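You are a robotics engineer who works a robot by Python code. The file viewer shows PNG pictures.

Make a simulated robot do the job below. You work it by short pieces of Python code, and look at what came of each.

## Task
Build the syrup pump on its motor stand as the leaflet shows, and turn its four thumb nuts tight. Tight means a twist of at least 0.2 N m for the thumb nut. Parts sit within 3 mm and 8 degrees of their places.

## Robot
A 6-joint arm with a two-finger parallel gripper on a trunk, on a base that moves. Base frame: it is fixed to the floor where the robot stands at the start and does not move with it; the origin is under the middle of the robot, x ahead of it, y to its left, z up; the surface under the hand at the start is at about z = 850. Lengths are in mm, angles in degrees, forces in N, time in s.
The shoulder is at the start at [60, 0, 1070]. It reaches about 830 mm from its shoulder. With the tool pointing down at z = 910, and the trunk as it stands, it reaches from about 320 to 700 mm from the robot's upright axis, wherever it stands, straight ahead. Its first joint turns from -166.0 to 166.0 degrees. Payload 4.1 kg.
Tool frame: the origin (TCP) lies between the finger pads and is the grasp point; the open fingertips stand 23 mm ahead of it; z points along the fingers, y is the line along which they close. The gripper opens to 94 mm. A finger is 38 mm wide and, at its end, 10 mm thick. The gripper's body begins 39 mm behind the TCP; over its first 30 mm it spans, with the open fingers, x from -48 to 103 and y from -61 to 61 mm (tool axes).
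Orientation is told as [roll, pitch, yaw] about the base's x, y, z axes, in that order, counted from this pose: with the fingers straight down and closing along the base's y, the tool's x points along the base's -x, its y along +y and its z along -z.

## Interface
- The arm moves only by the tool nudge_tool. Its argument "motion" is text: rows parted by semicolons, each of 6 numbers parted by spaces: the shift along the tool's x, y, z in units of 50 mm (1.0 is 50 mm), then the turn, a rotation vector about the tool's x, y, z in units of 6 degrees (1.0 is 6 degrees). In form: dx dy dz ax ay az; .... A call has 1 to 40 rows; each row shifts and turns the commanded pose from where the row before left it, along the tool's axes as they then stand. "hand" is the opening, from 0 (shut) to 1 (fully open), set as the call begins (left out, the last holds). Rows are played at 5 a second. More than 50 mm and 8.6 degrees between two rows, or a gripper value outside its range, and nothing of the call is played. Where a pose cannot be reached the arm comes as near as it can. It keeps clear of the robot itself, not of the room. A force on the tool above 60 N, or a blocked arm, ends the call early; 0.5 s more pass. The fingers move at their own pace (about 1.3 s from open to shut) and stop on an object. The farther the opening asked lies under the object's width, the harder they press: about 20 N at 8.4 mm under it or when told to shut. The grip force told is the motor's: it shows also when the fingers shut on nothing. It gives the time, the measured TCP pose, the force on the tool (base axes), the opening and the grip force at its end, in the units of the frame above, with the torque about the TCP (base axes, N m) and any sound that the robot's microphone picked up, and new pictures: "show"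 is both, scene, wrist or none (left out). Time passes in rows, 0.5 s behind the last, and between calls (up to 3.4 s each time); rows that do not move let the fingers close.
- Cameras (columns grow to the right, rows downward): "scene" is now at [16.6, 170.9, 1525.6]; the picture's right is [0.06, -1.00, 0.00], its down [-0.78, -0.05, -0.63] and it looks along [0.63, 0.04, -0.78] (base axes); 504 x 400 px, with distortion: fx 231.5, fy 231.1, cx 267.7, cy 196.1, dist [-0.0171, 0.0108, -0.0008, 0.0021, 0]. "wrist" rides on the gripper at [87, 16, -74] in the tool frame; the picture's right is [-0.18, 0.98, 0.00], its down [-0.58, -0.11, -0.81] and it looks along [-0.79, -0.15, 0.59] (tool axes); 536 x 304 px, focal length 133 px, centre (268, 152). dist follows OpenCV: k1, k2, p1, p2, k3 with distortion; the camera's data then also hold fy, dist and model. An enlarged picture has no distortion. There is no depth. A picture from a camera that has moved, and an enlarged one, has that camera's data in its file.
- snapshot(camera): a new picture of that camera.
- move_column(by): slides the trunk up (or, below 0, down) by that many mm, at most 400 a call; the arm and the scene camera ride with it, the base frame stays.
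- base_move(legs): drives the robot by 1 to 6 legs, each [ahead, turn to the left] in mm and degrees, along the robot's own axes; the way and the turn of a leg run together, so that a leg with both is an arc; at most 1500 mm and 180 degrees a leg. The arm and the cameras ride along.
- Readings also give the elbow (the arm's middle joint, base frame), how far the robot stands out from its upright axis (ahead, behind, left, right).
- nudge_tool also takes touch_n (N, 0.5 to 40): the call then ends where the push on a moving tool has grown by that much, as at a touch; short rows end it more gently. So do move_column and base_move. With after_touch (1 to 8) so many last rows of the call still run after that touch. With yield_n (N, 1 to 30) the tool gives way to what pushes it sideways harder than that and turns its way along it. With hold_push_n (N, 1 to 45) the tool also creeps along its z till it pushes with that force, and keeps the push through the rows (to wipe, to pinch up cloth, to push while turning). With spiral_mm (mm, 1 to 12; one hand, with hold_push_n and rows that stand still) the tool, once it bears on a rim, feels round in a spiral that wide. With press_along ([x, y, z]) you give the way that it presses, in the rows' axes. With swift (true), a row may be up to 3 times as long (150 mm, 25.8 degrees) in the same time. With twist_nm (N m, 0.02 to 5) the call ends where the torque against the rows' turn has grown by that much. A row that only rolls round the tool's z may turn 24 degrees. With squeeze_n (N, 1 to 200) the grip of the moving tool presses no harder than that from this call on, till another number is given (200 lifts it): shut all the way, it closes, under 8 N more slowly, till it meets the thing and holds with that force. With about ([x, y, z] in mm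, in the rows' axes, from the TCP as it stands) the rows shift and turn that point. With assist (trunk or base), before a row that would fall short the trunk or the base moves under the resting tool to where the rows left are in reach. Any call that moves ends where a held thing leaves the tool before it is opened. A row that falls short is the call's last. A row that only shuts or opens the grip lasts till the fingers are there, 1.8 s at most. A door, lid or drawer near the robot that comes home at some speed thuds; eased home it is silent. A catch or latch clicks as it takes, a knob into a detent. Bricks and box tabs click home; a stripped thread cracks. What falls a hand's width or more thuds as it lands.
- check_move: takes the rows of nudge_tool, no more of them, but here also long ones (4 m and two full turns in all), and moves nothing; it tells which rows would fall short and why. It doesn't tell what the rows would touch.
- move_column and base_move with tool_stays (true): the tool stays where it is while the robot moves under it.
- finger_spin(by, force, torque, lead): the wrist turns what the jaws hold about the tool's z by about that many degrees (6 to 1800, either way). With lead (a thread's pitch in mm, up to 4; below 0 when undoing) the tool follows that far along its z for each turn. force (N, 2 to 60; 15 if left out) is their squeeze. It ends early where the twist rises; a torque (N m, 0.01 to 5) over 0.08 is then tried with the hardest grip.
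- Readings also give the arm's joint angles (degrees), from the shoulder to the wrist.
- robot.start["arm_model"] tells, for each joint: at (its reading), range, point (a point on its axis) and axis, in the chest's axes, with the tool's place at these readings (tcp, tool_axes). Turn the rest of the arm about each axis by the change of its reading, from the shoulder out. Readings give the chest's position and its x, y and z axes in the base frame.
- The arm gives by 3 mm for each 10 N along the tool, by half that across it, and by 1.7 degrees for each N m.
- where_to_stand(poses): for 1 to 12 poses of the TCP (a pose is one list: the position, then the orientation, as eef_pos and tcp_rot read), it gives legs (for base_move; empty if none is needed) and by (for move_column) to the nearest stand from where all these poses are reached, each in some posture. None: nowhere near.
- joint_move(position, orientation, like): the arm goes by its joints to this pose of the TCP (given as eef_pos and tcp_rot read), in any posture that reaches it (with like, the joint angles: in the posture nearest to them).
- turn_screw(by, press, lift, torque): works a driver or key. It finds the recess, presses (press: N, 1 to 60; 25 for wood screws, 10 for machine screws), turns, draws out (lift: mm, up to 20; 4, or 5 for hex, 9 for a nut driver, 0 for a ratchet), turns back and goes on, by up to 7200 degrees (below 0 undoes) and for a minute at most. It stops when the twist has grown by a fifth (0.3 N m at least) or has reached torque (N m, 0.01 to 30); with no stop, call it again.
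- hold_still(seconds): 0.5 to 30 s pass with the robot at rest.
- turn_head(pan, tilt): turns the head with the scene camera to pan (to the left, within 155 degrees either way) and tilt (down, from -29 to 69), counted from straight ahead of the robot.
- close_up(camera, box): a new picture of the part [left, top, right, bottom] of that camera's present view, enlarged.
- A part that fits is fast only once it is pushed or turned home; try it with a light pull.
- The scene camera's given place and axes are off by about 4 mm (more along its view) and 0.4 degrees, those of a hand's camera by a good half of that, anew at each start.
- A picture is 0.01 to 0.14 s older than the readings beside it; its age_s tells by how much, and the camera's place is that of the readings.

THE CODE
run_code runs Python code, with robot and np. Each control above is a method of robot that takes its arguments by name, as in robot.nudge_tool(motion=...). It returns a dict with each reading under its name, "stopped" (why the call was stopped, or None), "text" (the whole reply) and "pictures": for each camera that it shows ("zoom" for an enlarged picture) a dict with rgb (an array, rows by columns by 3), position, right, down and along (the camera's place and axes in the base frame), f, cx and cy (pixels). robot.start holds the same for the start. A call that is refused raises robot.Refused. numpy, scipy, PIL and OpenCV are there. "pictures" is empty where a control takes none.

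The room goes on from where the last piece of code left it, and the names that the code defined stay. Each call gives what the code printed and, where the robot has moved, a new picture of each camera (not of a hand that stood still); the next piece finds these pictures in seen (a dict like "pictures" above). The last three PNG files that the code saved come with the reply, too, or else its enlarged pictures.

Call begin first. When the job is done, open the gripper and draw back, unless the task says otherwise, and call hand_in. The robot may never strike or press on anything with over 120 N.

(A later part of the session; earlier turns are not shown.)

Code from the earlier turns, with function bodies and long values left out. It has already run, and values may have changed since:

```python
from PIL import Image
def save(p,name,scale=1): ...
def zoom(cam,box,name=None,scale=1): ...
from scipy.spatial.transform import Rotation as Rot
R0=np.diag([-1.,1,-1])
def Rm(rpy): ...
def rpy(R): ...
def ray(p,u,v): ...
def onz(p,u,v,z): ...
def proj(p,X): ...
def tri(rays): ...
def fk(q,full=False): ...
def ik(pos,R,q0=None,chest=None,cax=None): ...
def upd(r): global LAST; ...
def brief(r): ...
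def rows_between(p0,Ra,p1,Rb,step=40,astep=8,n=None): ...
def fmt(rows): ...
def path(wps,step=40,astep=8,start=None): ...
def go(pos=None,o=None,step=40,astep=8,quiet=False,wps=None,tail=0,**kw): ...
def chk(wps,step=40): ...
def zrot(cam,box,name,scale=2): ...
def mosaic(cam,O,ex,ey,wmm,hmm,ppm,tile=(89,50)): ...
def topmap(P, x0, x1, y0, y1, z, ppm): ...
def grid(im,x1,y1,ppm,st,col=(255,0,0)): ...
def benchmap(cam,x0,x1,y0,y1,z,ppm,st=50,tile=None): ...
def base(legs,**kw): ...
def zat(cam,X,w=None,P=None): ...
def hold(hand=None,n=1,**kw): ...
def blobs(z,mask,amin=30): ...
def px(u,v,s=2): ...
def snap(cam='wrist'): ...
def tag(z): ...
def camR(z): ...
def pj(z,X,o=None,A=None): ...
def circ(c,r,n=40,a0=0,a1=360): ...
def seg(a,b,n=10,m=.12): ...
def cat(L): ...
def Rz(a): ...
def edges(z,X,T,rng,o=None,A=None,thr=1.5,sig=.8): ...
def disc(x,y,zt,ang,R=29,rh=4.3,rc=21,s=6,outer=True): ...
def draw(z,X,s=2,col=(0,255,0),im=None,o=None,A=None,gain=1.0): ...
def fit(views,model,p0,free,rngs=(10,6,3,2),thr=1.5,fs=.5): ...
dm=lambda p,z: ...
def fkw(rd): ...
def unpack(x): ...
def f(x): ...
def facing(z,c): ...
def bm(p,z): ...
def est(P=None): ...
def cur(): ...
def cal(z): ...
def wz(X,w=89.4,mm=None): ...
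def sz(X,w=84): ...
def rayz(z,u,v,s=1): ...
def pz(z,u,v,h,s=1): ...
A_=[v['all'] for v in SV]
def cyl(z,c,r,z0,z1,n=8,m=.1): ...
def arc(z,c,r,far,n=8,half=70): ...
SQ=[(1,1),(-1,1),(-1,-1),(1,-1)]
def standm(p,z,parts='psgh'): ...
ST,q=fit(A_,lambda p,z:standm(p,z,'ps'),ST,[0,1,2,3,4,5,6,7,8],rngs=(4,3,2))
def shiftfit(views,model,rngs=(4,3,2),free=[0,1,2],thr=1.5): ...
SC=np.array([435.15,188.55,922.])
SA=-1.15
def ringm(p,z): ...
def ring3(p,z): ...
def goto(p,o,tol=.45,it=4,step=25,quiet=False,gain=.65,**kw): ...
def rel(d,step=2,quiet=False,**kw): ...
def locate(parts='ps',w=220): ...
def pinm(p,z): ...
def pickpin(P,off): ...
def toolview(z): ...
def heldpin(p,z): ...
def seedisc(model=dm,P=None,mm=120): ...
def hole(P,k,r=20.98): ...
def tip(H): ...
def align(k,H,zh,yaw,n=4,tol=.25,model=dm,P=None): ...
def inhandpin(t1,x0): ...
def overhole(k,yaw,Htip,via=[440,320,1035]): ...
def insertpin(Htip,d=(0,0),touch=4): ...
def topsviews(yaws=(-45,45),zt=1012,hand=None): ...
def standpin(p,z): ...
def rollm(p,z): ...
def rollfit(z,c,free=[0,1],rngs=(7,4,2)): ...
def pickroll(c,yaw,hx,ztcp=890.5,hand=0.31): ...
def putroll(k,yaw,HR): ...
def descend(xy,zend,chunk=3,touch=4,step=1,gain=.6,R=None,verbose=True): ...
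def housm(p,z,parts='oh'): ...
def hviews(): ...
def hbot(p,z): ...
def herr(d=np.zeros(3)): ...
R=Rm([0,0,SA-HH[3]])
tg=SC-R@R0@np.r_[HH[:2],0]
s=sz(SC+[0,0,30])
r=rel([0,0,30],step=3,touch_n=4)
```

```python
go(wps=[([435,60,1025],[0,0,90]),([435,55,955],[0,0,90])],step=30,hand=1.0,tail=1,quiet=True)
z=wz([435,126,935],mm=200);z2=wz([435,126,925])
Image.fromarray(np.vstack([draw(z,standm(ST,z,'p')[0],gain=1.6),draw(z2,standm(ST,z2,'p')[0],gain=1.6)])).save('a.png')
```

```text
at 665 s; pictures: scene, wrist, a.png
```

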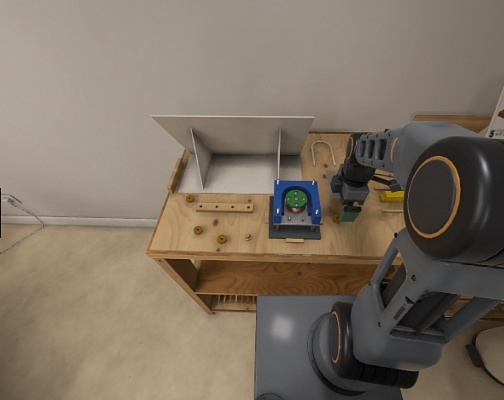

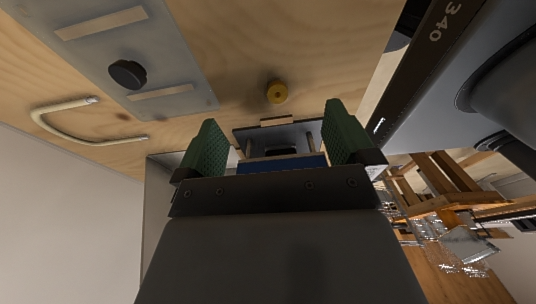

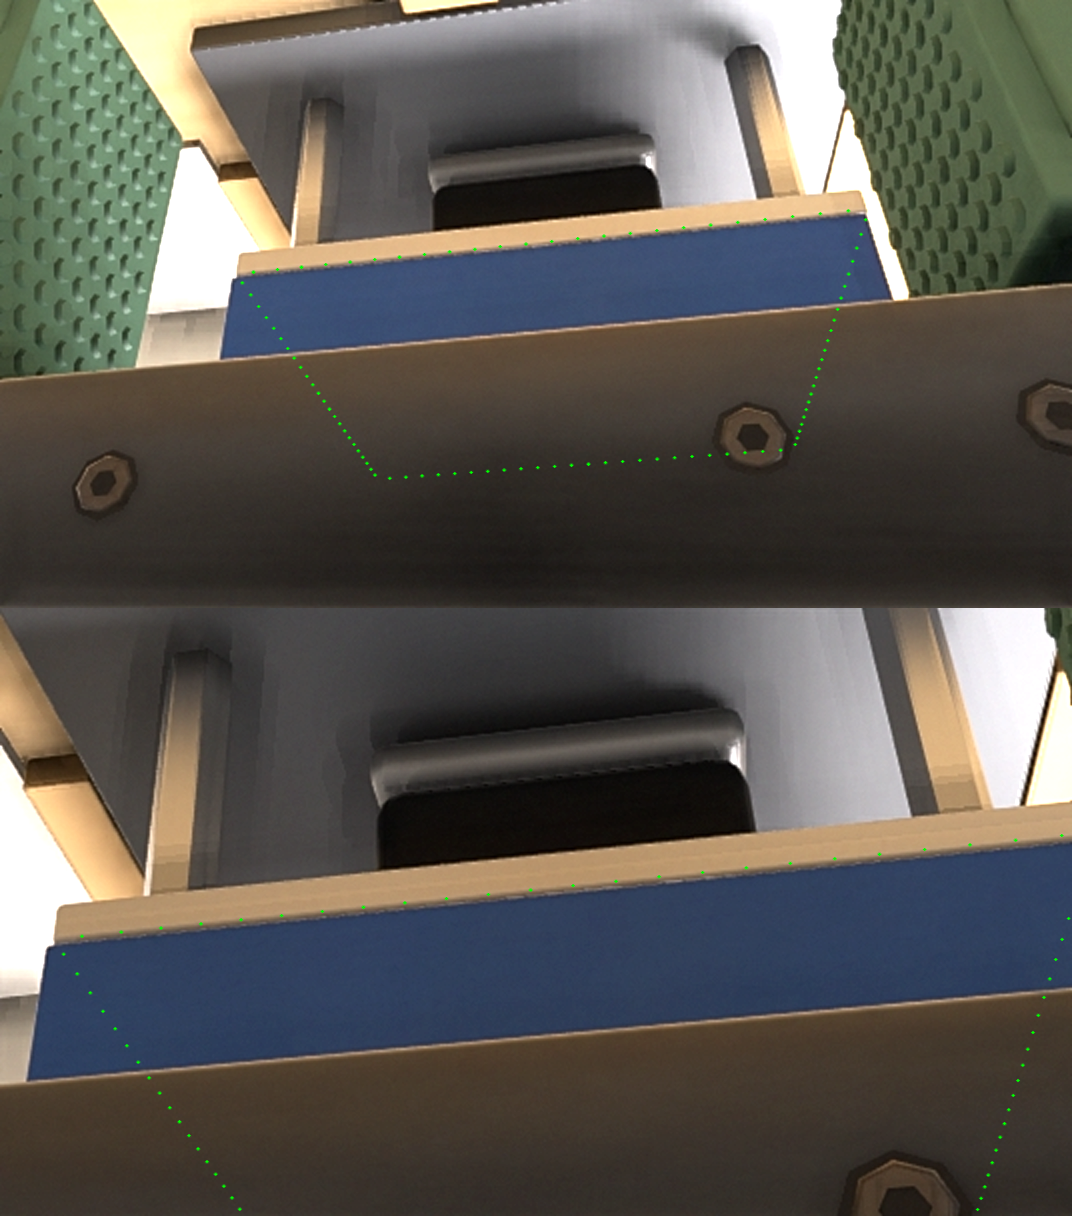

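```python
print('peg top',tri([rayz(A_[0],194,20),rayz(A_[1],200,43),rayz(A_[2],408,107),rayz(A_[4],134,127)]), tri([rayz(A_[3],398,77),rayz(A_[4],162,41),rayz(A_[2],396,190)]))
go(wps=[([450,20,990],[0,0,60]),([500,-135,960],[0,0,0])],step=30,quiet=True,tail=1,hand=0.6);Y1=wz([503,-135,880],mm=130)
go([503,-135,950],[0,0,-90],quiet=True,tail=1);Y2=wz([503,-135,880],mm=150)
def yel(p,z):
    x,y,zt,a,w,l1,l2,zs,zb=p;Q=Rz(a);c=np.array([x,y,zt]);o=Q.T@(z['o']-c);L=[]
    P=[(w*u,l1*v) for u,v in SQ]
    for k in range(4): L.append(seg([*P[k],0],[*P[k-1],0],14))
    for s in (1,-1):
        if o[0]*s>w: L+=[seg([s*w,-l2,-zb],[s*w,l2,-zb],14)]+[seg([s*w,v*l2,-zb],[s*w,v*l2,-zs],6) for v in (1,-1)]
        else: L+=[seg([s*w,-l2,-zb-500],[s*w,l2,-zb-500],14)]+[seg([s*w,v*l2,-zb-500],[s*w,v*l2,-zs-500],6) for v in (1,-1)]
        k=0 if o[1]*s>l2 else 500
        L+=[seg([-w,s*l2,-zb-k],[w,s*l2,-zb-k],8),seg([-w,s*l2,-zs-k],[w,s*l2,-zs-k],8)]+[seg([u*w,s*l2,-zb-k],[u*w,s*l2,-zs-k],6) for u in (1,-1)]
    X,T=cat(L);X=c+X@Q.T;hid=X[:,2]<zt-300;X[hid]=z['o']+z['A']@[1000,0,10]+X[hid]*0
    return X,T@Q.T
YB=np.array([503,-135.5,894.3,0,11.6,31.7,40.5,16,32.])
p,q=fit([Y1,Y2],yel,YB,[0,1,2,3],rngs=(12,8,4,3),thr=1.);p,q=fit([Y1,Y2],yel,p,list(range(9)),rngs=(4,3,2),thr=1.);print(p,q);YB=p
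Image.fromarray(np.vstack([draw(z,yel(p,z)[0],gain=1.5) for z in (Y1,Y2)])).save('a.png')
```

```text
peg top (array([384.73, 171.98, 934.31]), [0.75, 0.11, 0.7, 1.07]) (array([385.44, 207.62, 936.04]), [0.15, 0.18, 0.05])
[ 504.15 -134.66  893.66   -0.27   12.04   31.7     8.81  202.56   31.55] (0.31, 121, 328)
at 671 s; pictures: scene, wrist, a.png
```

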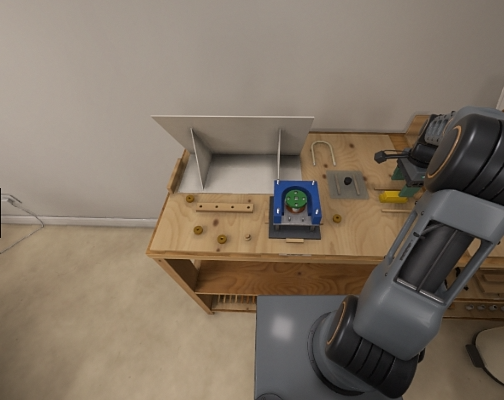

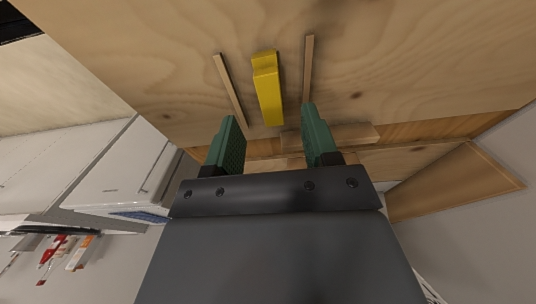

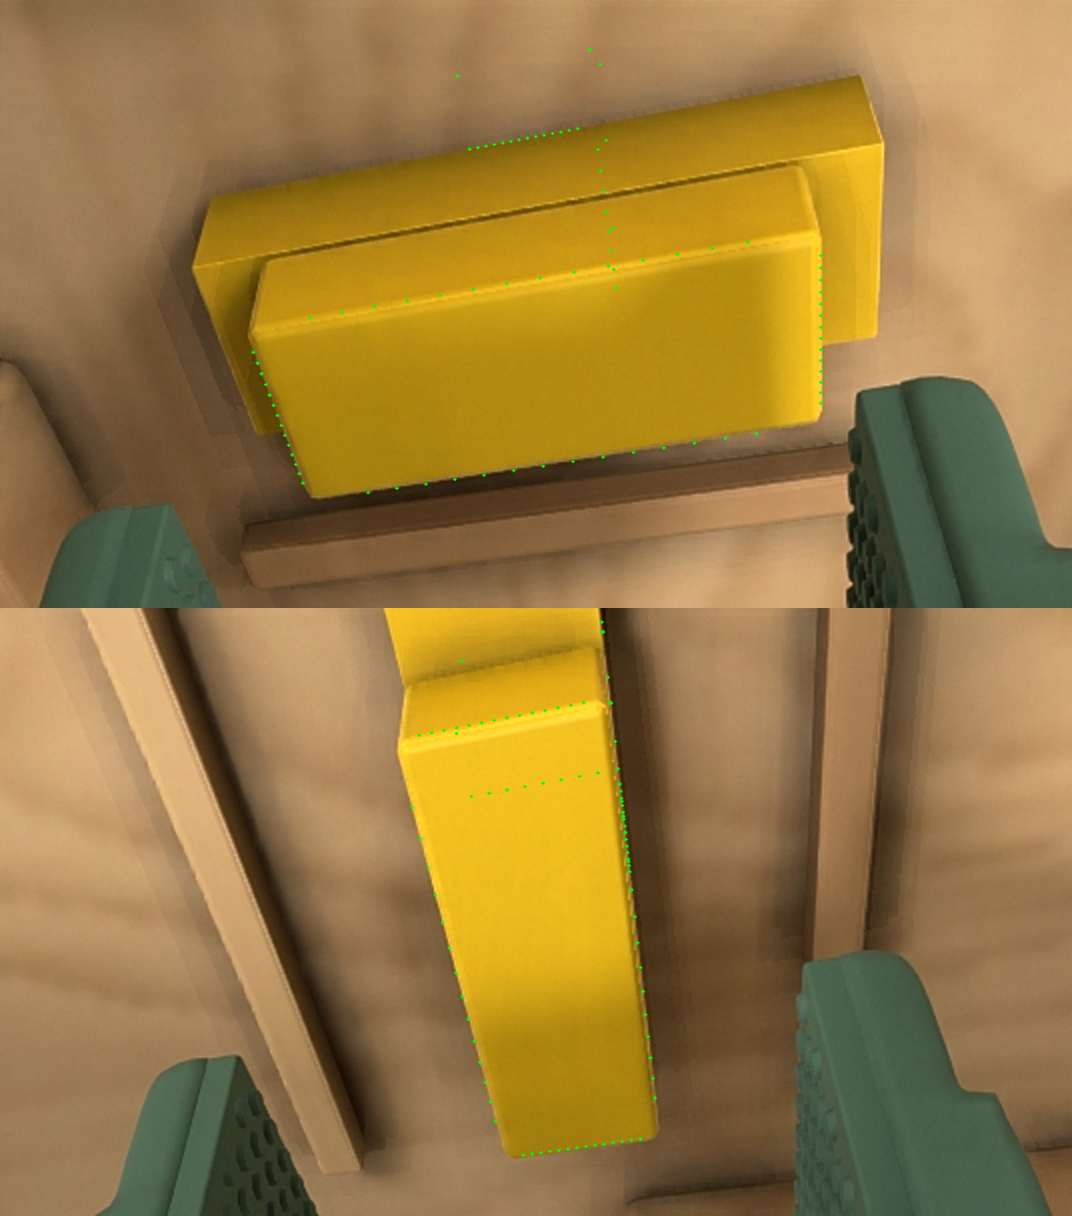

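```python
YB=np.array([504.15,-134.66,893.8,-0.27,12.0,31.7,40.5,16,31.7])
goto([YB[0],YB[1],928],[0,0,-90.27],hand=0.37,it=2)
descend(YB,911.8,chunk=8,step=2)
t0=est()[0];r=hold(0,squeeze_n=200,n=3);t1=est()[0];print(t0,t1)
rel([0,0,45],step=6)
t,R=est();YV=[toolview(wz(t+R@R0@np.array(c),mm=m)) for c,m in (([-33,0,-30],70),([0,0,-20],130))]
def yelh(p,z):
    x,y,zt,a,ry=p;w,l1,l2=12,31.7,40.5;Q=Rot.from_euler('y',ry,degrees=True).as_matrix()@Rz(a);L=[seg([-l1,-w,0],[-l1,w,0],10),seg([l1,-w,0],[l1,w,0],10),seg([-l1,-w,0],[-19,-w,0],6),seg([-l1,w,0],[-19,w,0],6)]
    L+=[seg([-l2,-w,-31.7],[-l2,w,-31.7],12),seg([-l2,-w,-16],[-l2,w,-16],12)]+[seg([-l2,s*w,-31.7],[-l2,s*w,-16],8) for s in (1,-1)]+[seg([-l2,s*w,-16],[-l1,s*w,-16],5) for s in (1,-1)]
    X,T=cat(L);return np.array([x,y,zt])+X@Q.T,T@Q.T
p,q=fit(YV,yelh,[0,0,893.8-t1[2],0,0],[0,1,3],rngs=(8,5,3,2),thr=1.);print(p,q);HY=p.copy()
p,q=fit(YV,yelh,p,[0,1,2,3,4],rngs=(3,2),thr=1.);print(p,q)
Image.fromarray(np.vstack([draw(z,yelh(HY,z)[0],gain=1.5) for z in YV])).save('a.png')
```

```text
at [ 503.83 -134.86  928.59] [  0.17   0.15 -90.34] err [-0.32 -0.2   0.59] tries 2 F [-0.6, 0.4, 0.5] w 35.0
z 920.4 exy [ 0.23 -0.3 ] F [0.2, 0.3, 0.2] M [-0.02, 0.01, 0.0] w 35.0  
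z 912.0 exy [0.27 0.38] F [0.1, 0.4, 0.4] M [0.0, 0.0, 0.0] w 35.0  
t 676.5 pos [505.5, -134.2, 911.5] rot [0.1, 0.2, -90.4] F [1.0, 0.1, 0.9] M [-0.01, -0.01, 0.0] w 22.8 g 20.4 | stop: None
    mean force: [-0.14, 0.22, -0.05] / joints allow a turn about the tool's z of: [110.0, -230.0]
[ 504.42 -134.28  912.  ] [ 504.25 -134.24  911.43]
now [ 503.63 -133.82  957.25] [  0.14   0.22 -90.27] F [0.2, 0.5, -1.2] M [0.01, -0.03, -0.01] w 22.8 
[  0.32   0.83 -17.63   0.78   0.  ] (0.44, 43, 164)
[  0.5    0.36 -18.27   0.15  -0.28] (0.16, 64, 164)
at 678 s; pictures: scene, wrist, a.png
```

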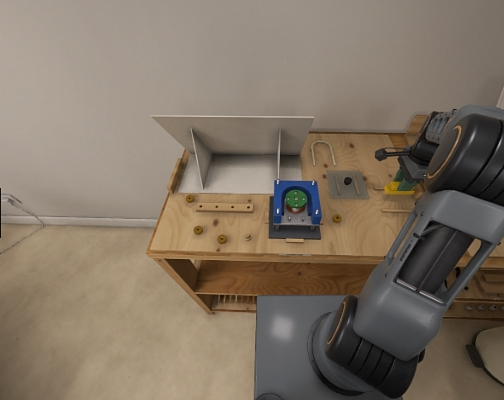

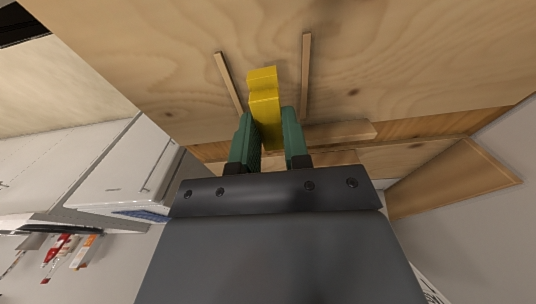

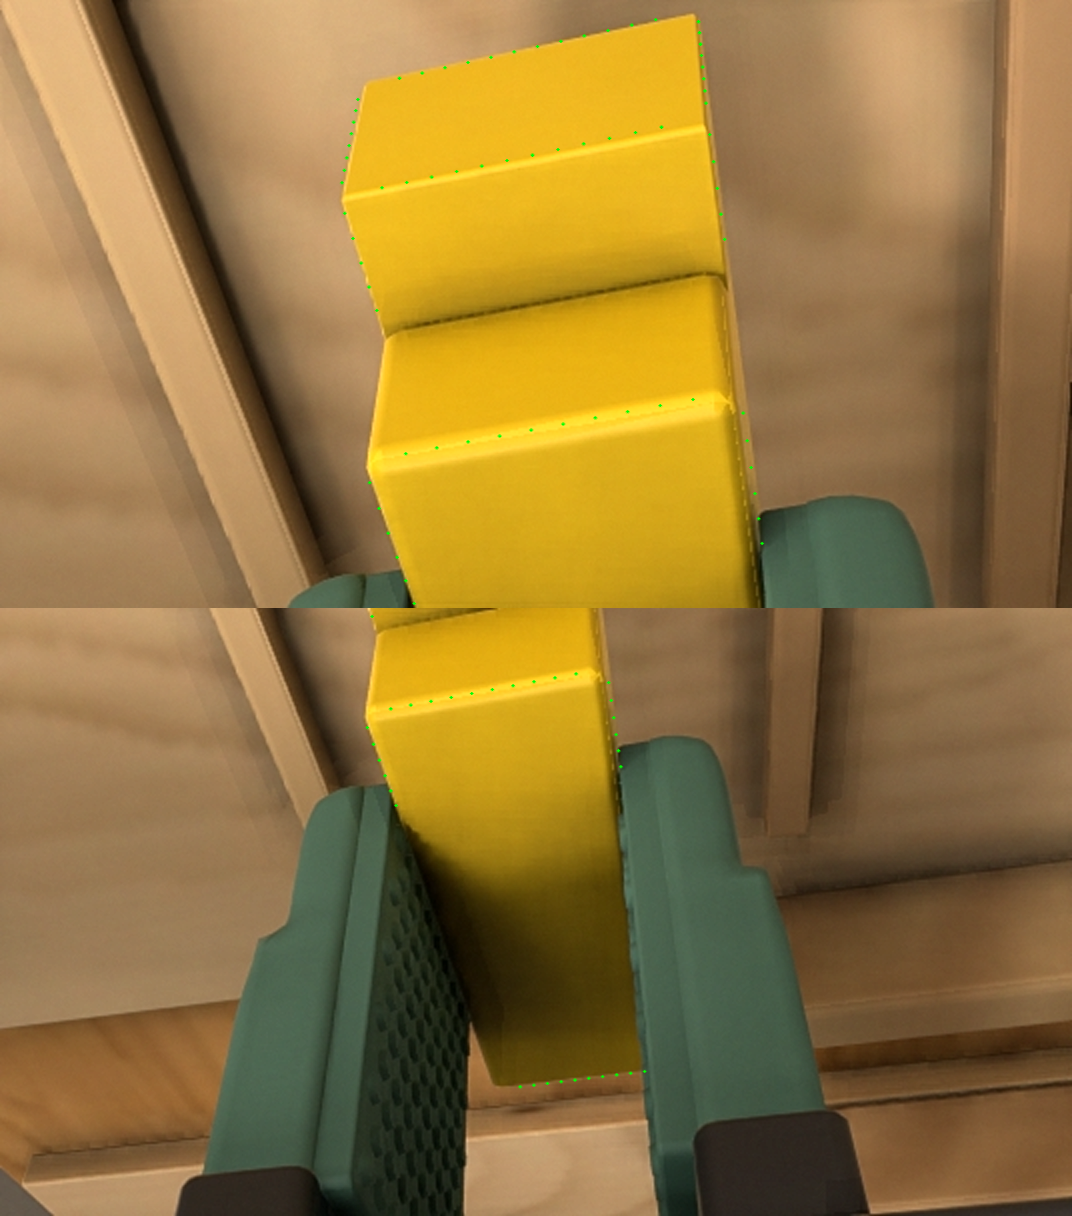

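```python
HY=np.array([0.5,0.25,-18.2]);R=Rm([0,0,-90+SA-.1]);tg=SC+Rz(SA)@[-50,0,0]-R@R0@HY;print(tg)
go(wps=[([480,-100,1045],None),([390,100,1048],R),([tg[0],tg[1],1045],R)],step=25,quiet=True)
goto([tg[0],tg[1],1020],R,step=6,it=2)
r=descend(tg,1006,chunk=4,step=.8,touch=3,R=R)
if not r['stopped']: r=descend(tg,988.5,chunk=6,step=1,touch=3,R=R)
s=sz(SC+[-40,0,30]);save(s,'a.png',2)
```

```text
[384.92 190.06 940.2 ]
at [ 385.07  189.74 1020.21] [  0.14   0.19 -90.91] err [ 0.15 -0.32  0.21] tries 2 F [-0.5, 0.6, 0.1] w 22.8
z 1015.9 exy [0.06 0.39] F [0.5, -0.2, -0.8] M [-0.02, -0.01, 0.01] w 22.8  
z 1011.8 exy [0.27 0.38] F [-0.2, 0.8, -0.8] M [0.0, -0.03, 0.0] w 22.8  
z 1008.0 exy [ 0.46 -0.32] F [-0.1, 0.3, -1.0] M [0.02, 0.0, -0.02] w 22.8  
z 1005.2 exy [0.06 0.41] F [-0.1, 0.2, -0.6] M [0.01, 0.01, -0.02] w 22.8  
z 999.3 exy [-0.51  0.55] F [0.1, 0.0, -1.0] M [0.0, 0.04, 0.01] w 22.8  
z 992.3 exy [0.1  0.61] F [-0.8, -0.3, -0.6] M [-0.03, 0.01, -0.03] w 22.8  
z 989.4 exy [ 0.07 -0.25] F [-0.5, 0.7, -0.4] M [0.02, 0.0, -0.04] w 22.8  
z 988.4 exy [-0.41  0.77] F [0.3, 0.6, 0.9] M [0.0, 0.0, 0.0] w 22.8
at 695 s; pictures: scene, wrist, a.png
```

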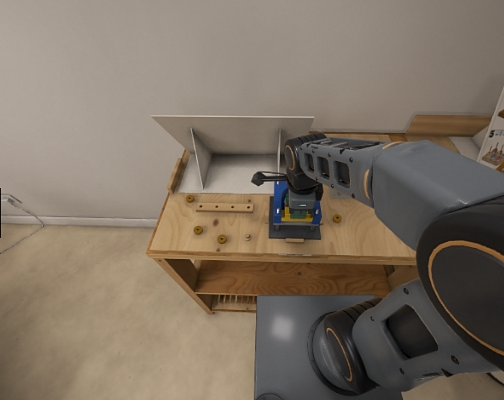

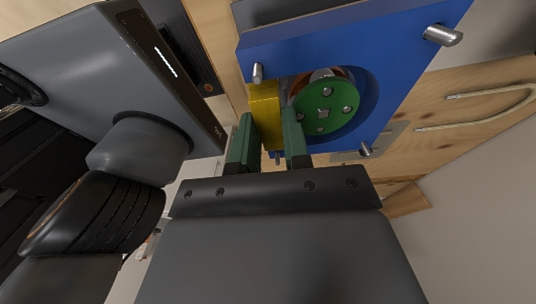

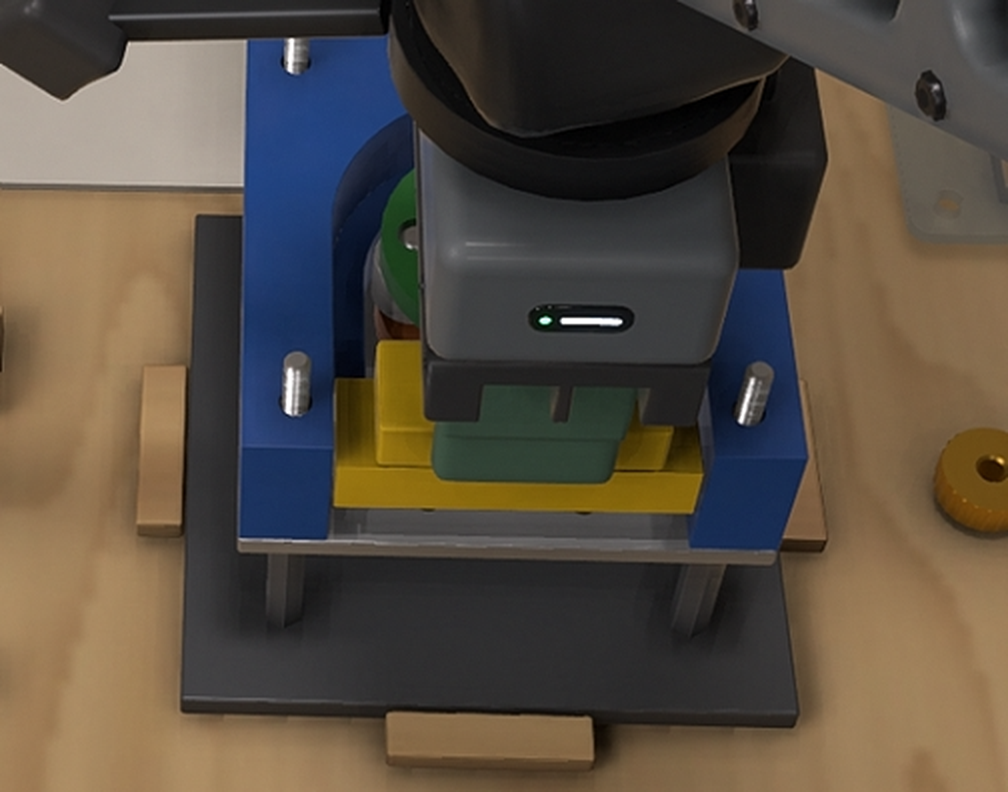

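```python
r=descend(tg,982.3,chunk=3,step=.5,touch=3,R=R)
t,Rt=est();YV=[toolview(wz(t+Rt@R0@np.array(c),mm=m)) for c,m in (([-33,0,-30],70),([0,0,-20],130))]
print(fit(YV,yelh,[.5,.36,-18.27,.15,-.28],[0,1,2,3,4],rngs=(5,3,2),thr=1.))
z=wz(t+[12,0,-23],mm=100);Image.fromarray(draw(z,np.zeros((0,3)),gain=1.6)).save('a.png')
```

```text
z 985.4 exy [-0.34 -0.27] F [0.3, -0.5, -0.3] M [0.02, 0.02, 0.02] w 22.8  
z 982.9 exy [-0.42 -0.69] F [1.9, 2.9, 0.2] M [0.09, -0.09, 0.02] w 22.8  
z 983.1 exy [ 0.2  -0.26] F [0.6, 0.6, -0.5] M [0.03, -0.03, 0.01] w 22.8  
z 981.7 exy [-0.14 -0.13] F [1.8, 0.4, 1.9] M [0.01, -0.12, -0.02] w 22.8  
(array([  0.92,   0.22, -18.57,   0.32,  -1.02]), (0.19, 54, 164))
at 699 s; pictures: scene, wrist, a.png
```

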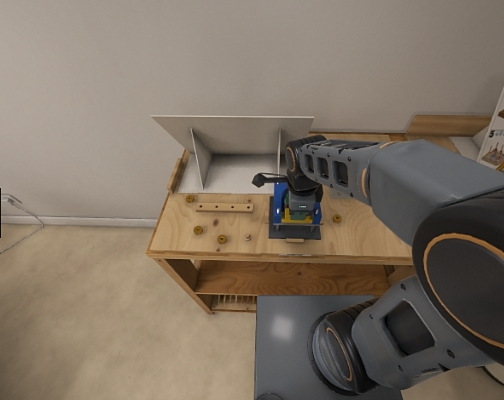

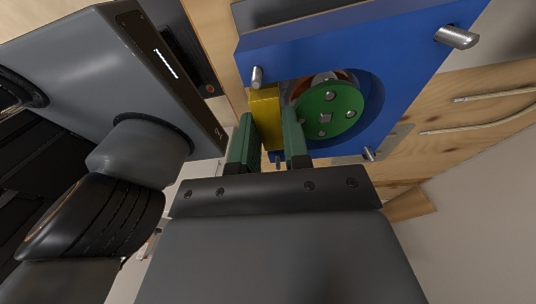

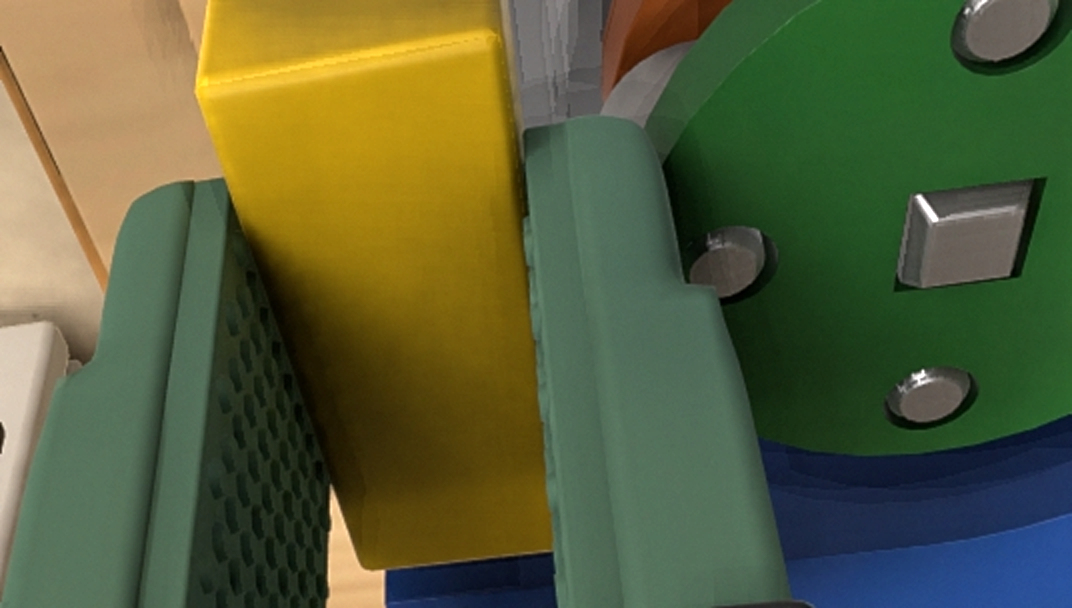

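```python
rel([0,0.1,1.3],step=.5,tail=1)
r=hold(0.28,n=4)
rel([0,0,35],step=5,hand=0.28)
go([392,189,1020],[0,0,-90],hand=0.7,quiet=True,tail=1)
z=wz(SC+[-45,0,25],mm=170)
def yelw(p,z):
    X,T=yelh([0,0,0,0,0],z);Q=Rz(p[3]);return np.array(p[:3])+X@Q.T,T@Q.T
p,q=fit([z],yelw,[385.16,189.55,954.6,-91.15],[0,1,2,3],rngs=(6,4,2),thr=1.);print(p,q)
Image.fromarray(draw(z,yelw([385.16,189.55,954.6,-91.15],z)[0],gain=1.5)).save('a.png');s=sz(SC+[-40,0,30]);save(s,'b.png',2)
```

```text
now [385.4  190.38 982.73] [ -0.44   0.16 -91.33] F [1.6, 0.3, -0.4] M [-0.02, -0.01, -0.02] w 22.8 
t 701.3 pos [386.2, 190.9, 982.8] rot [-0.5, 0.2, -91.3] F [-0.4, 0.3, -0.2] M [0.01, 0.06, -0.01] w 25.9 g 0.0 | stop: None
    mean force: [0.12, -0.24, -0.26] / joints allow a turn about the tool's z of: [60.0, -280.0]
now [ 384.65  190.19 1017.95] [ -0.46   0.23 -91.21] F [-0.5, 0.2, -0.2] M [-0.03, 0.02, 0.0] w 25.9 
[385.51 189.41 955.07 -91.29] (0.13, 25, 82)
at 704 s; pictures: scene, wrist, a.png, b.png
```

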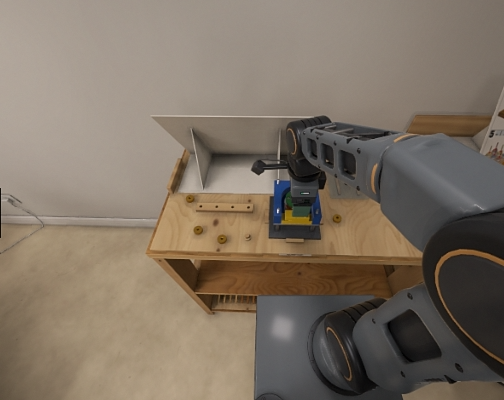

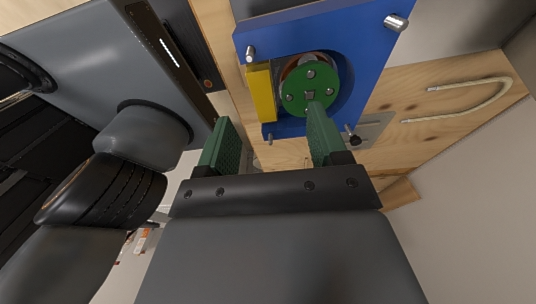

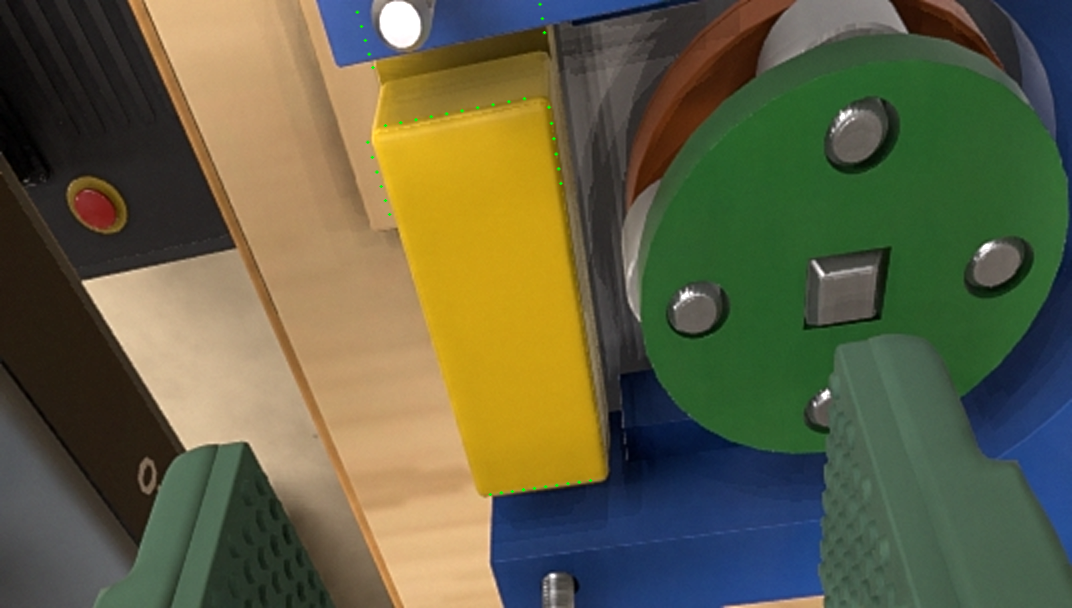

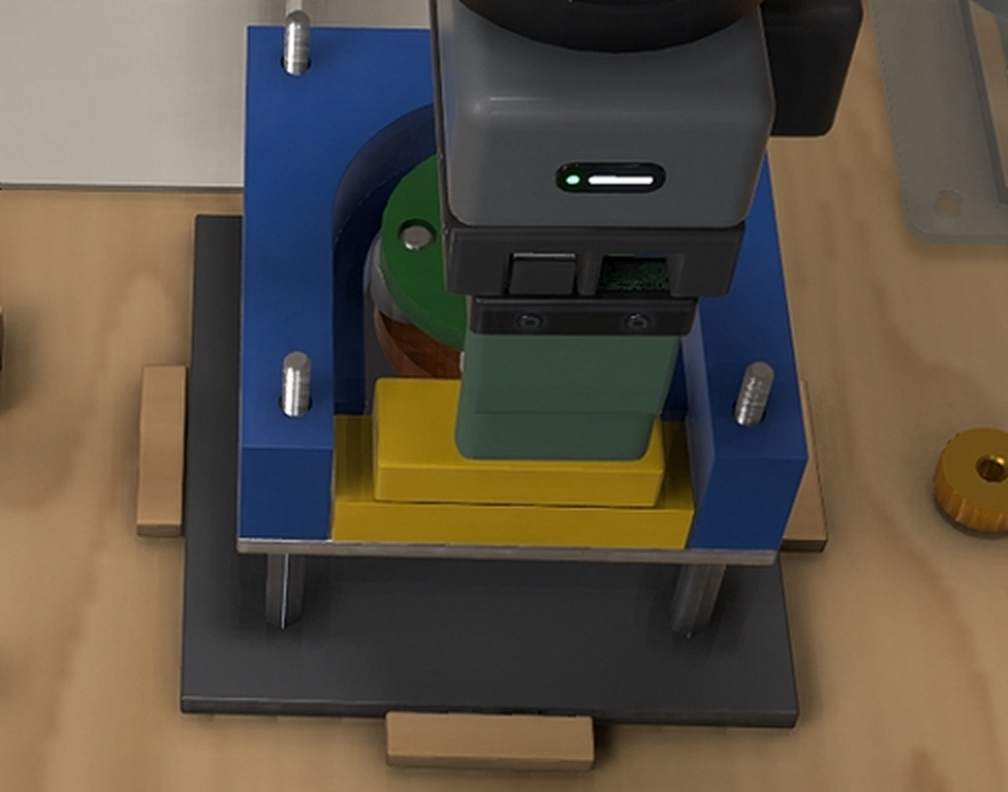

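```python
wps=[([430,60,1025],[0,0,-30]),([560,40,1000],[0,0,0]),([690,50,960],[0,0,0])];chk(wps)
go(wps=wps,step=30,hand=1.0,quiet=True,tail=1)
T1=wz([730,58,866],mm=230);T1b=[wz([675,y,866]) for y in (22,96)];T1c=wz([785,58,866],mm=130)
go([715,45,950],[0,0,60],quiet=True,tail=1);T2=wz([730,58,866],mm=230);T2b=[wz([675,y,866]) for y in (22,96)];T2c=wz([785,58,866],mm=130)
Image.fromarray(np.vstack([np.hstack([draw(z,np.zeros((0,3)),1.5,gain=1.3) for z in zz]) for zz in ([T1,T2],[T1b[0],T2b[0]],[T1b[1],T2b[1]])])).save('a.png')
```

```text
every row is in reach
at 710 s; pictures: scene, wrist, a.png
```

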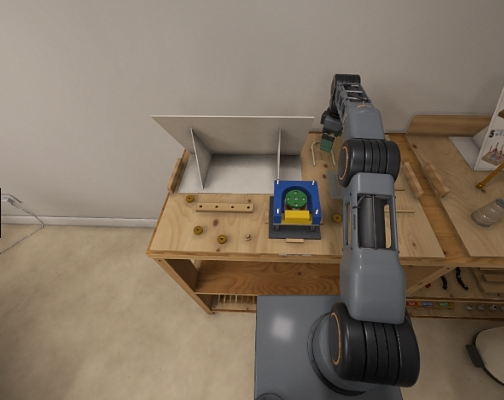

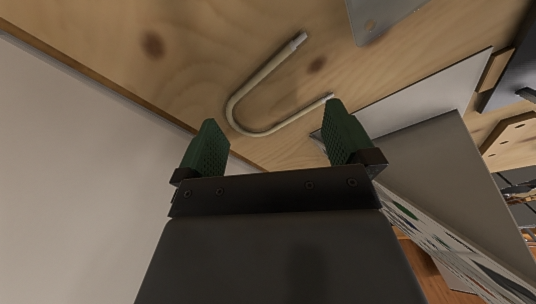

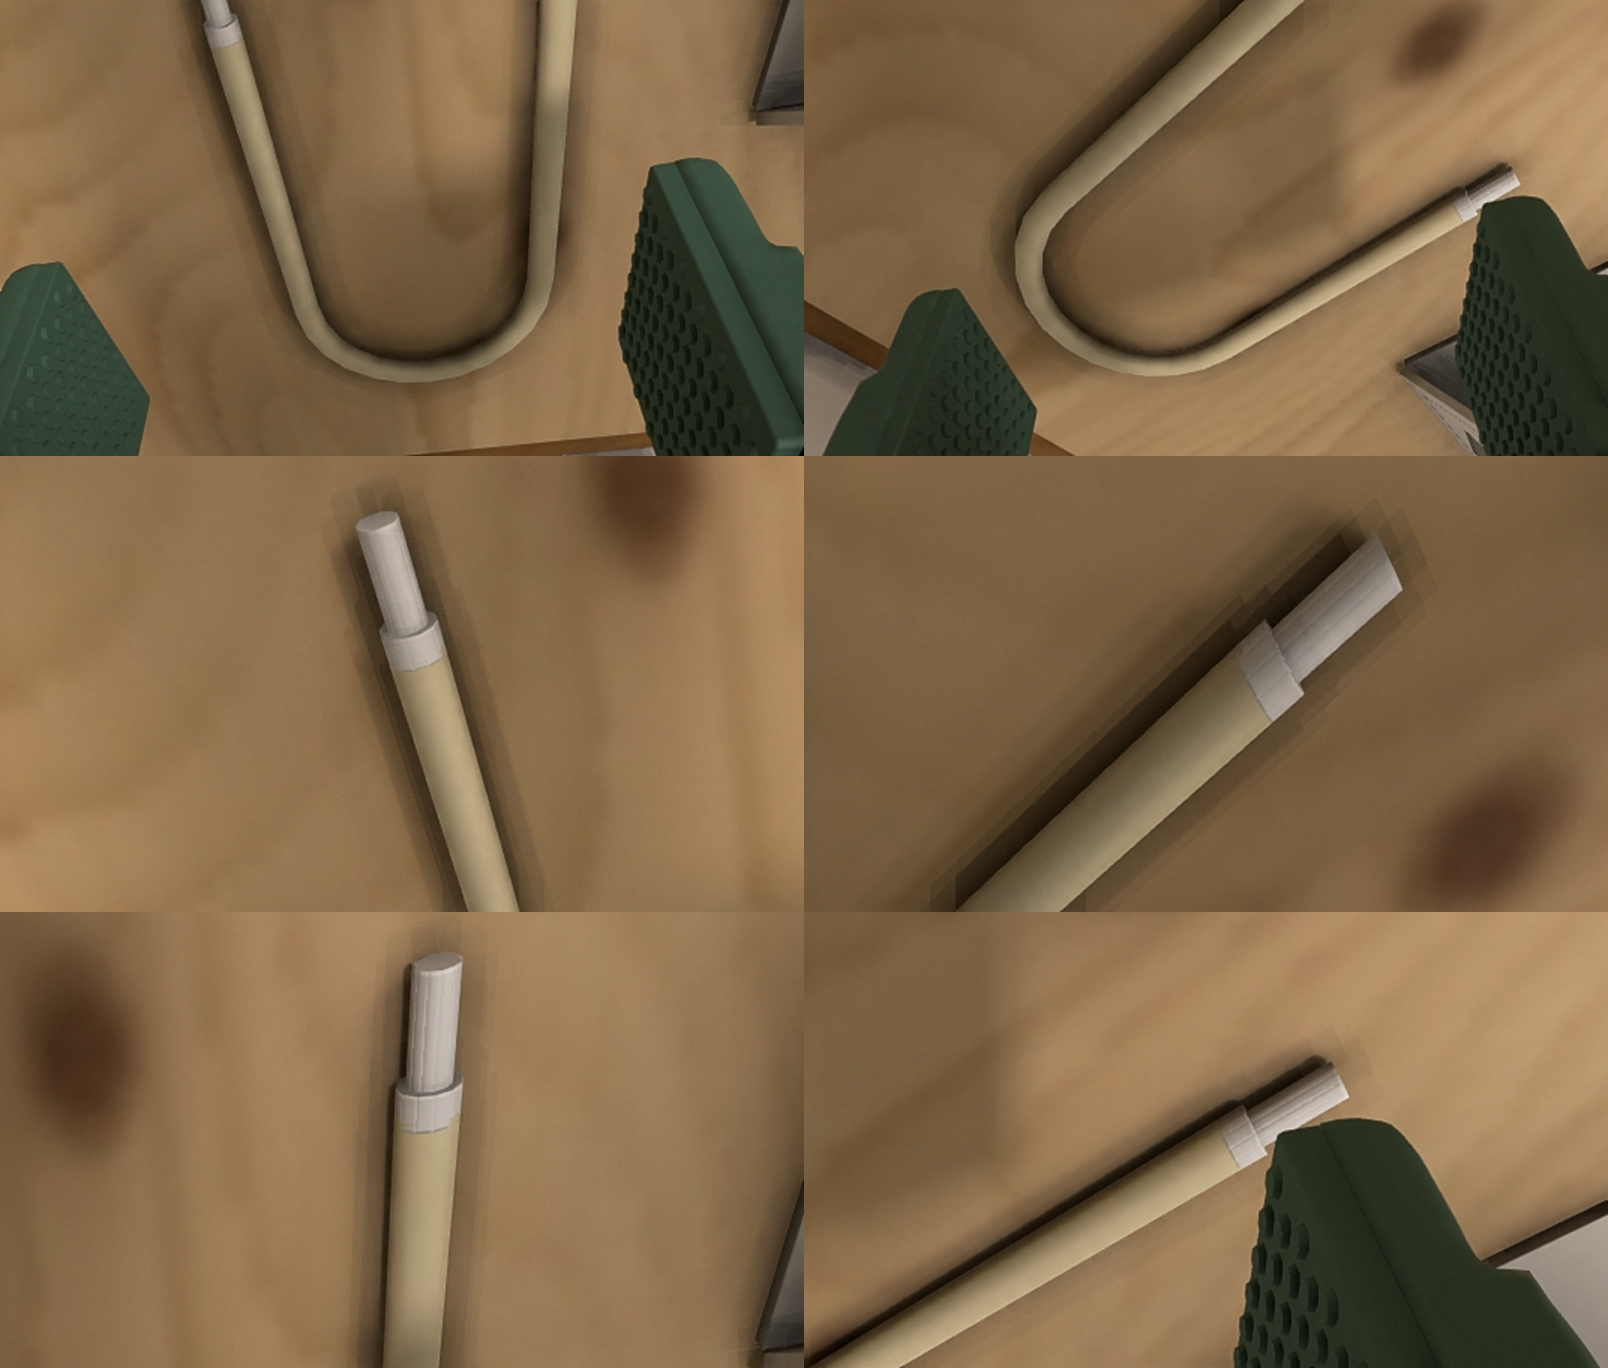

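```python
def tubem(p,z):
    x,y,zc,a,rx,ry,Rb,r,Lc,Le=p;Q=Rot.from_euler('xy',[rx,ry],degrees=True).as_matrix()@Rz(a);c=np.array([x,y,zc])
    P,T=cat([circ([0,0,0],Rb,24,-90,90)]+[seg([-Lc+5,s*Rb,0],[0,s*Rb,0],20,.03) for s in (1,-1)]);rr=np.full(len(P),r)
    P2,T2_=cat([seg([-Le,s*Rb,0],[-Lc,s*Rb,0],4,.25) for s in (1,-1)]);P=np.vstack([P,P2]);T=np.vstack([T,T2_]);rr=np.r_[rr,np.full(len(P2),3.)]
    P=c+P@Q.T;T=T@Q.T;n=np.cross(T,P-z['o']);n/=np.linalg.norm(n,axis=1)[:,None]
    L=[(P+n*rr[:,None],T),(P-n*rr[:,None],T)]
    an=np.radians([-40,-20,0,20,40])
    for s in (1,-1):
        for xx,r_ in ((-Le,3.),(-Lc,4.1),(-Lc+4,4.1)):
            L.append((c+np.stack([xx+0*an,s*Rb+r_*np.sin(an),r_*np.cos(an)],1)@Q.T,np.stack([0*an,np.cos(an),-np.sin(an)],1)@Q.T))
    return cat(L)
e1=tri([rayz(T1b[0],378,521-456,1.5),rayz(T2b[0],1391-804,562-456,1.5)]);e2=tri([rayz(T1b[1],438,962-912,1.5),rayz(T2b[1],1341-804,1080-912,1.5)]);print(e1,e2)
ap=pz(T1,415,371,866,1.5);print(ap)
m=(e1[0]+e2[0])/2;a=np.degrees(np.arctan2(-(e2[0]-e1[0])[0],(e2[0]-e1[0])[1]));Le=np.linalg.norm((ap-m)[:2])-37;c=m+Rz(a)@[Le,0,0]
TV=[T1,T2,T1c,T2c]+T1b+T2b
p,q=fit(TV,tubem,[c[0],c[1],866,a,0,0,37,4,Le-13,Le],[0,1,2,3,6,7,8,9],rngs=(5,3,2),thr=1.);print(p,q);TB=p.copy()
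Image.fromarray(np.vstack([np.hstack([draw(z,tubem(p,z)[0],1.5,gain=1.3) for z in zz]) for zz in ([T1,T2],[T1b[0],T2b[0]],[T1c,T2c])])).save('a.png')
```

```text
(array([655.94,  25.47, 866.21]), [0.05, 0.05]) (array([656.84,  99.01, 866.77]), [0.09, 0.09])
[792.75  54.95 866.  ]
[755.74  60.73 866.7   -0.72   0.     0.    36.8    3.91  87.59  99.19] (0.21, 428, 1392)
at 710 s; pictures: a.png
```

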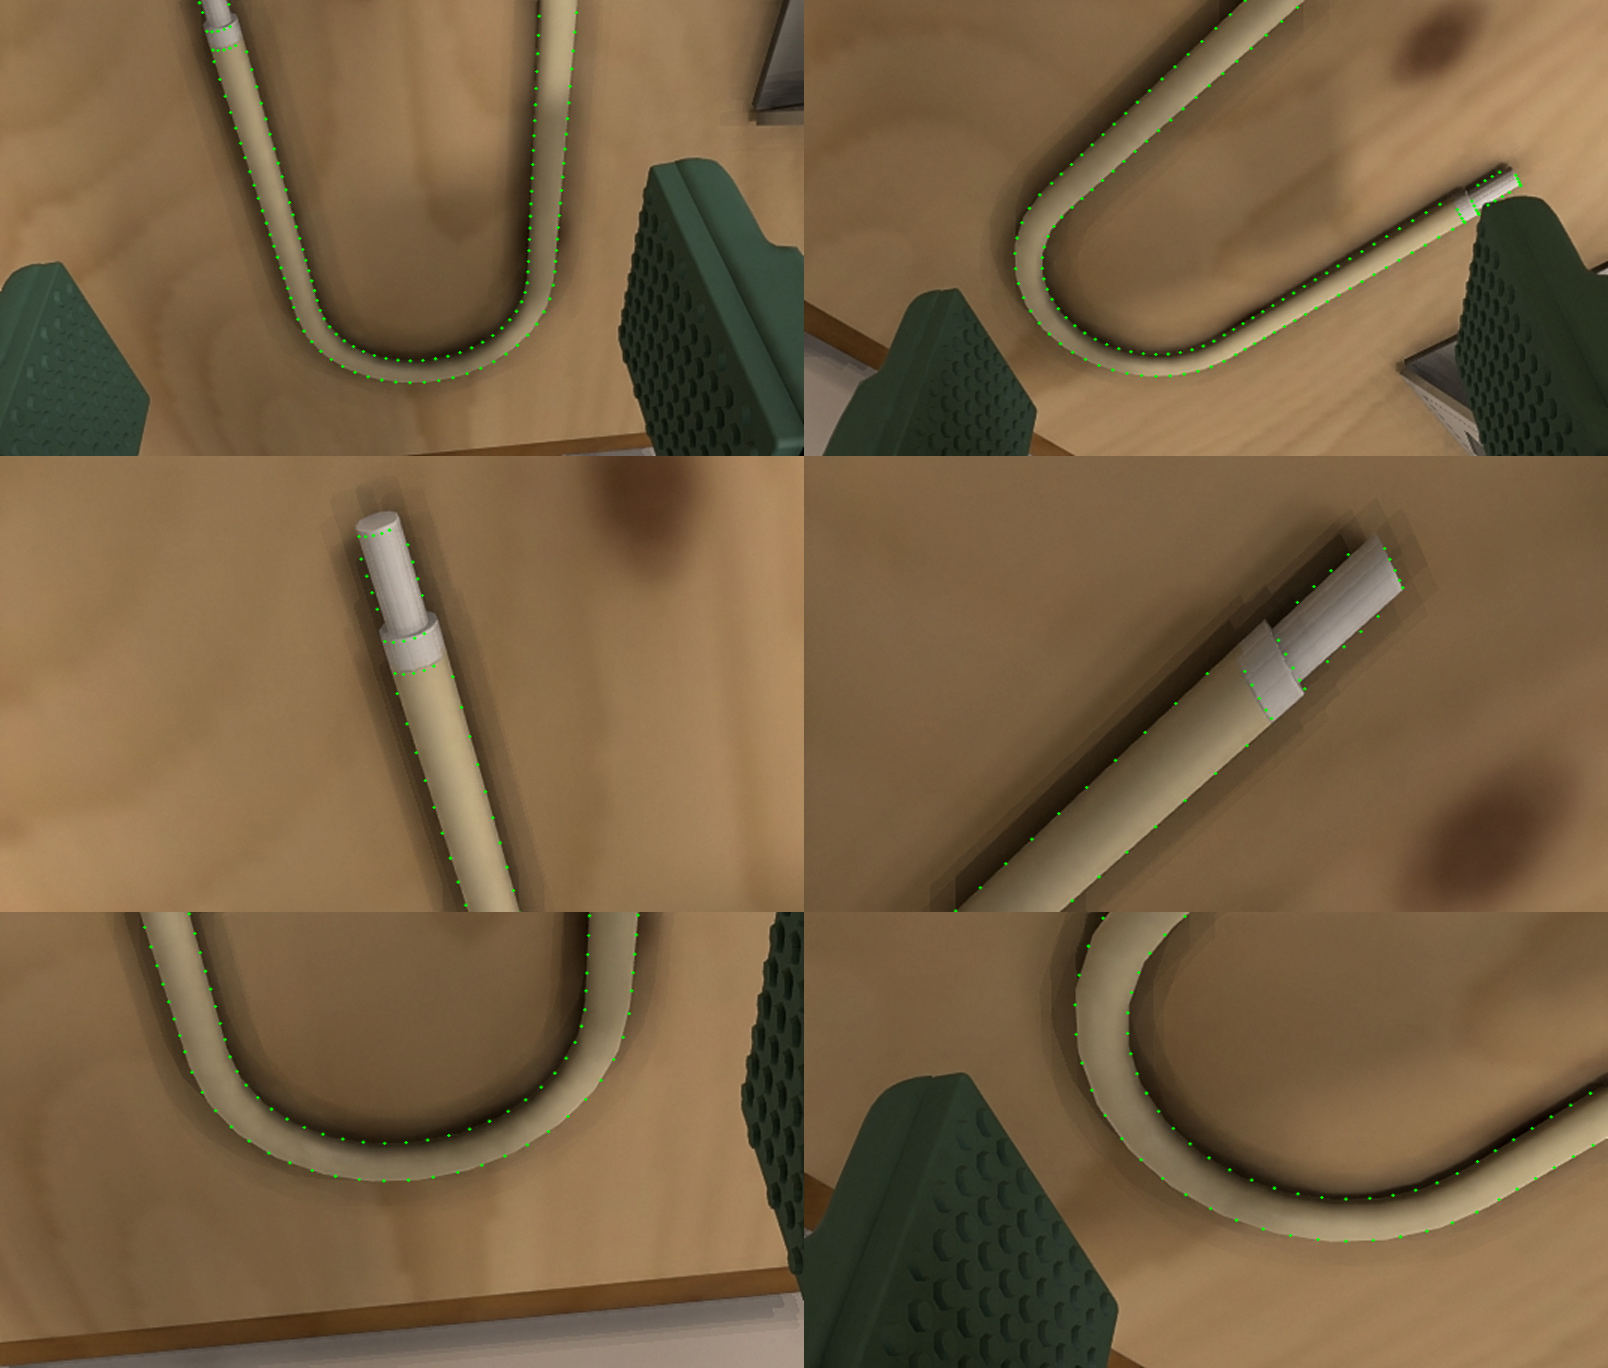

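```python
g=TB[:3]+Rz(TB[3])@[-84.5,0,0];print(g, ik(SC+Rz(SA)@[-84.5,0,41],Rm([0,0,SA])))
goto([g[0],g[1],915],[0,0,TB[3]],hand=1.0,it=3)
r=descend(g,886.6,chunk=10,step=1.5,touch=3)
t0=est()[0];r=hold(79/94,n=3);r=hold(76/94,n=3);t1=est()[0];print(t0,t1)
```

```text
[671.24  61.79 866.7 ] (array([-19.83,  -8.82,   0.  , 137.66,  -0.  ,  51.15,  21.6 ]), 0.0)
at [671.58  61.75 914.78] [-0.11 -0.14 -0.8 ] err [ 0.34 -0.04 -0.22] tries 2 F [-0.6, -0.7, 0.5] w 94.0
z 905.2 exy [ 0.64 -0.22] F [0.2, 0.6, -0.7] M [-0.01, -0.01, 0.02] w 94.0  
z 895.3 exy [-0.9  -0.22] F [-0.1, -0.6, 0.2] M [-0.01, -0.01, -0.01] w 94.0  
z 887.2 exy [0.89 0.48] F [-0.4, 0.6, 0.8] M [0.02, 0.0, 0.01] w 94.0  
t 718.6 pos [672.6, 60.8, 887.9] rot [-0.1, -0.1, -0.7] F [-0.1, -0.1, -0.7] M [0.01, -0.03, 0.01] w 81.2 g 4.5 | stop: None
    mean force: [0.07, -0.11, 0.06] / joints allow a turn about the tool's z of: [170.0, -170.0]
t 719.8 pos [672.7, 60.3, 887.9] rot [-0.1, -0.1, -0.7] F [-0.5, -0.5, -0.6] M [-0.03, -0.01, 0.0] w 80.8 g 10.8 | stop: None
    mean force: [-0.04, -0.36, -0.06] / joints allow a turn about the tool's z of: [170.0, -170.0]
[672.14  62.27 887.15] [672.11  61.36 887.16]
at 720 s; pictures: scene, wrist
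```

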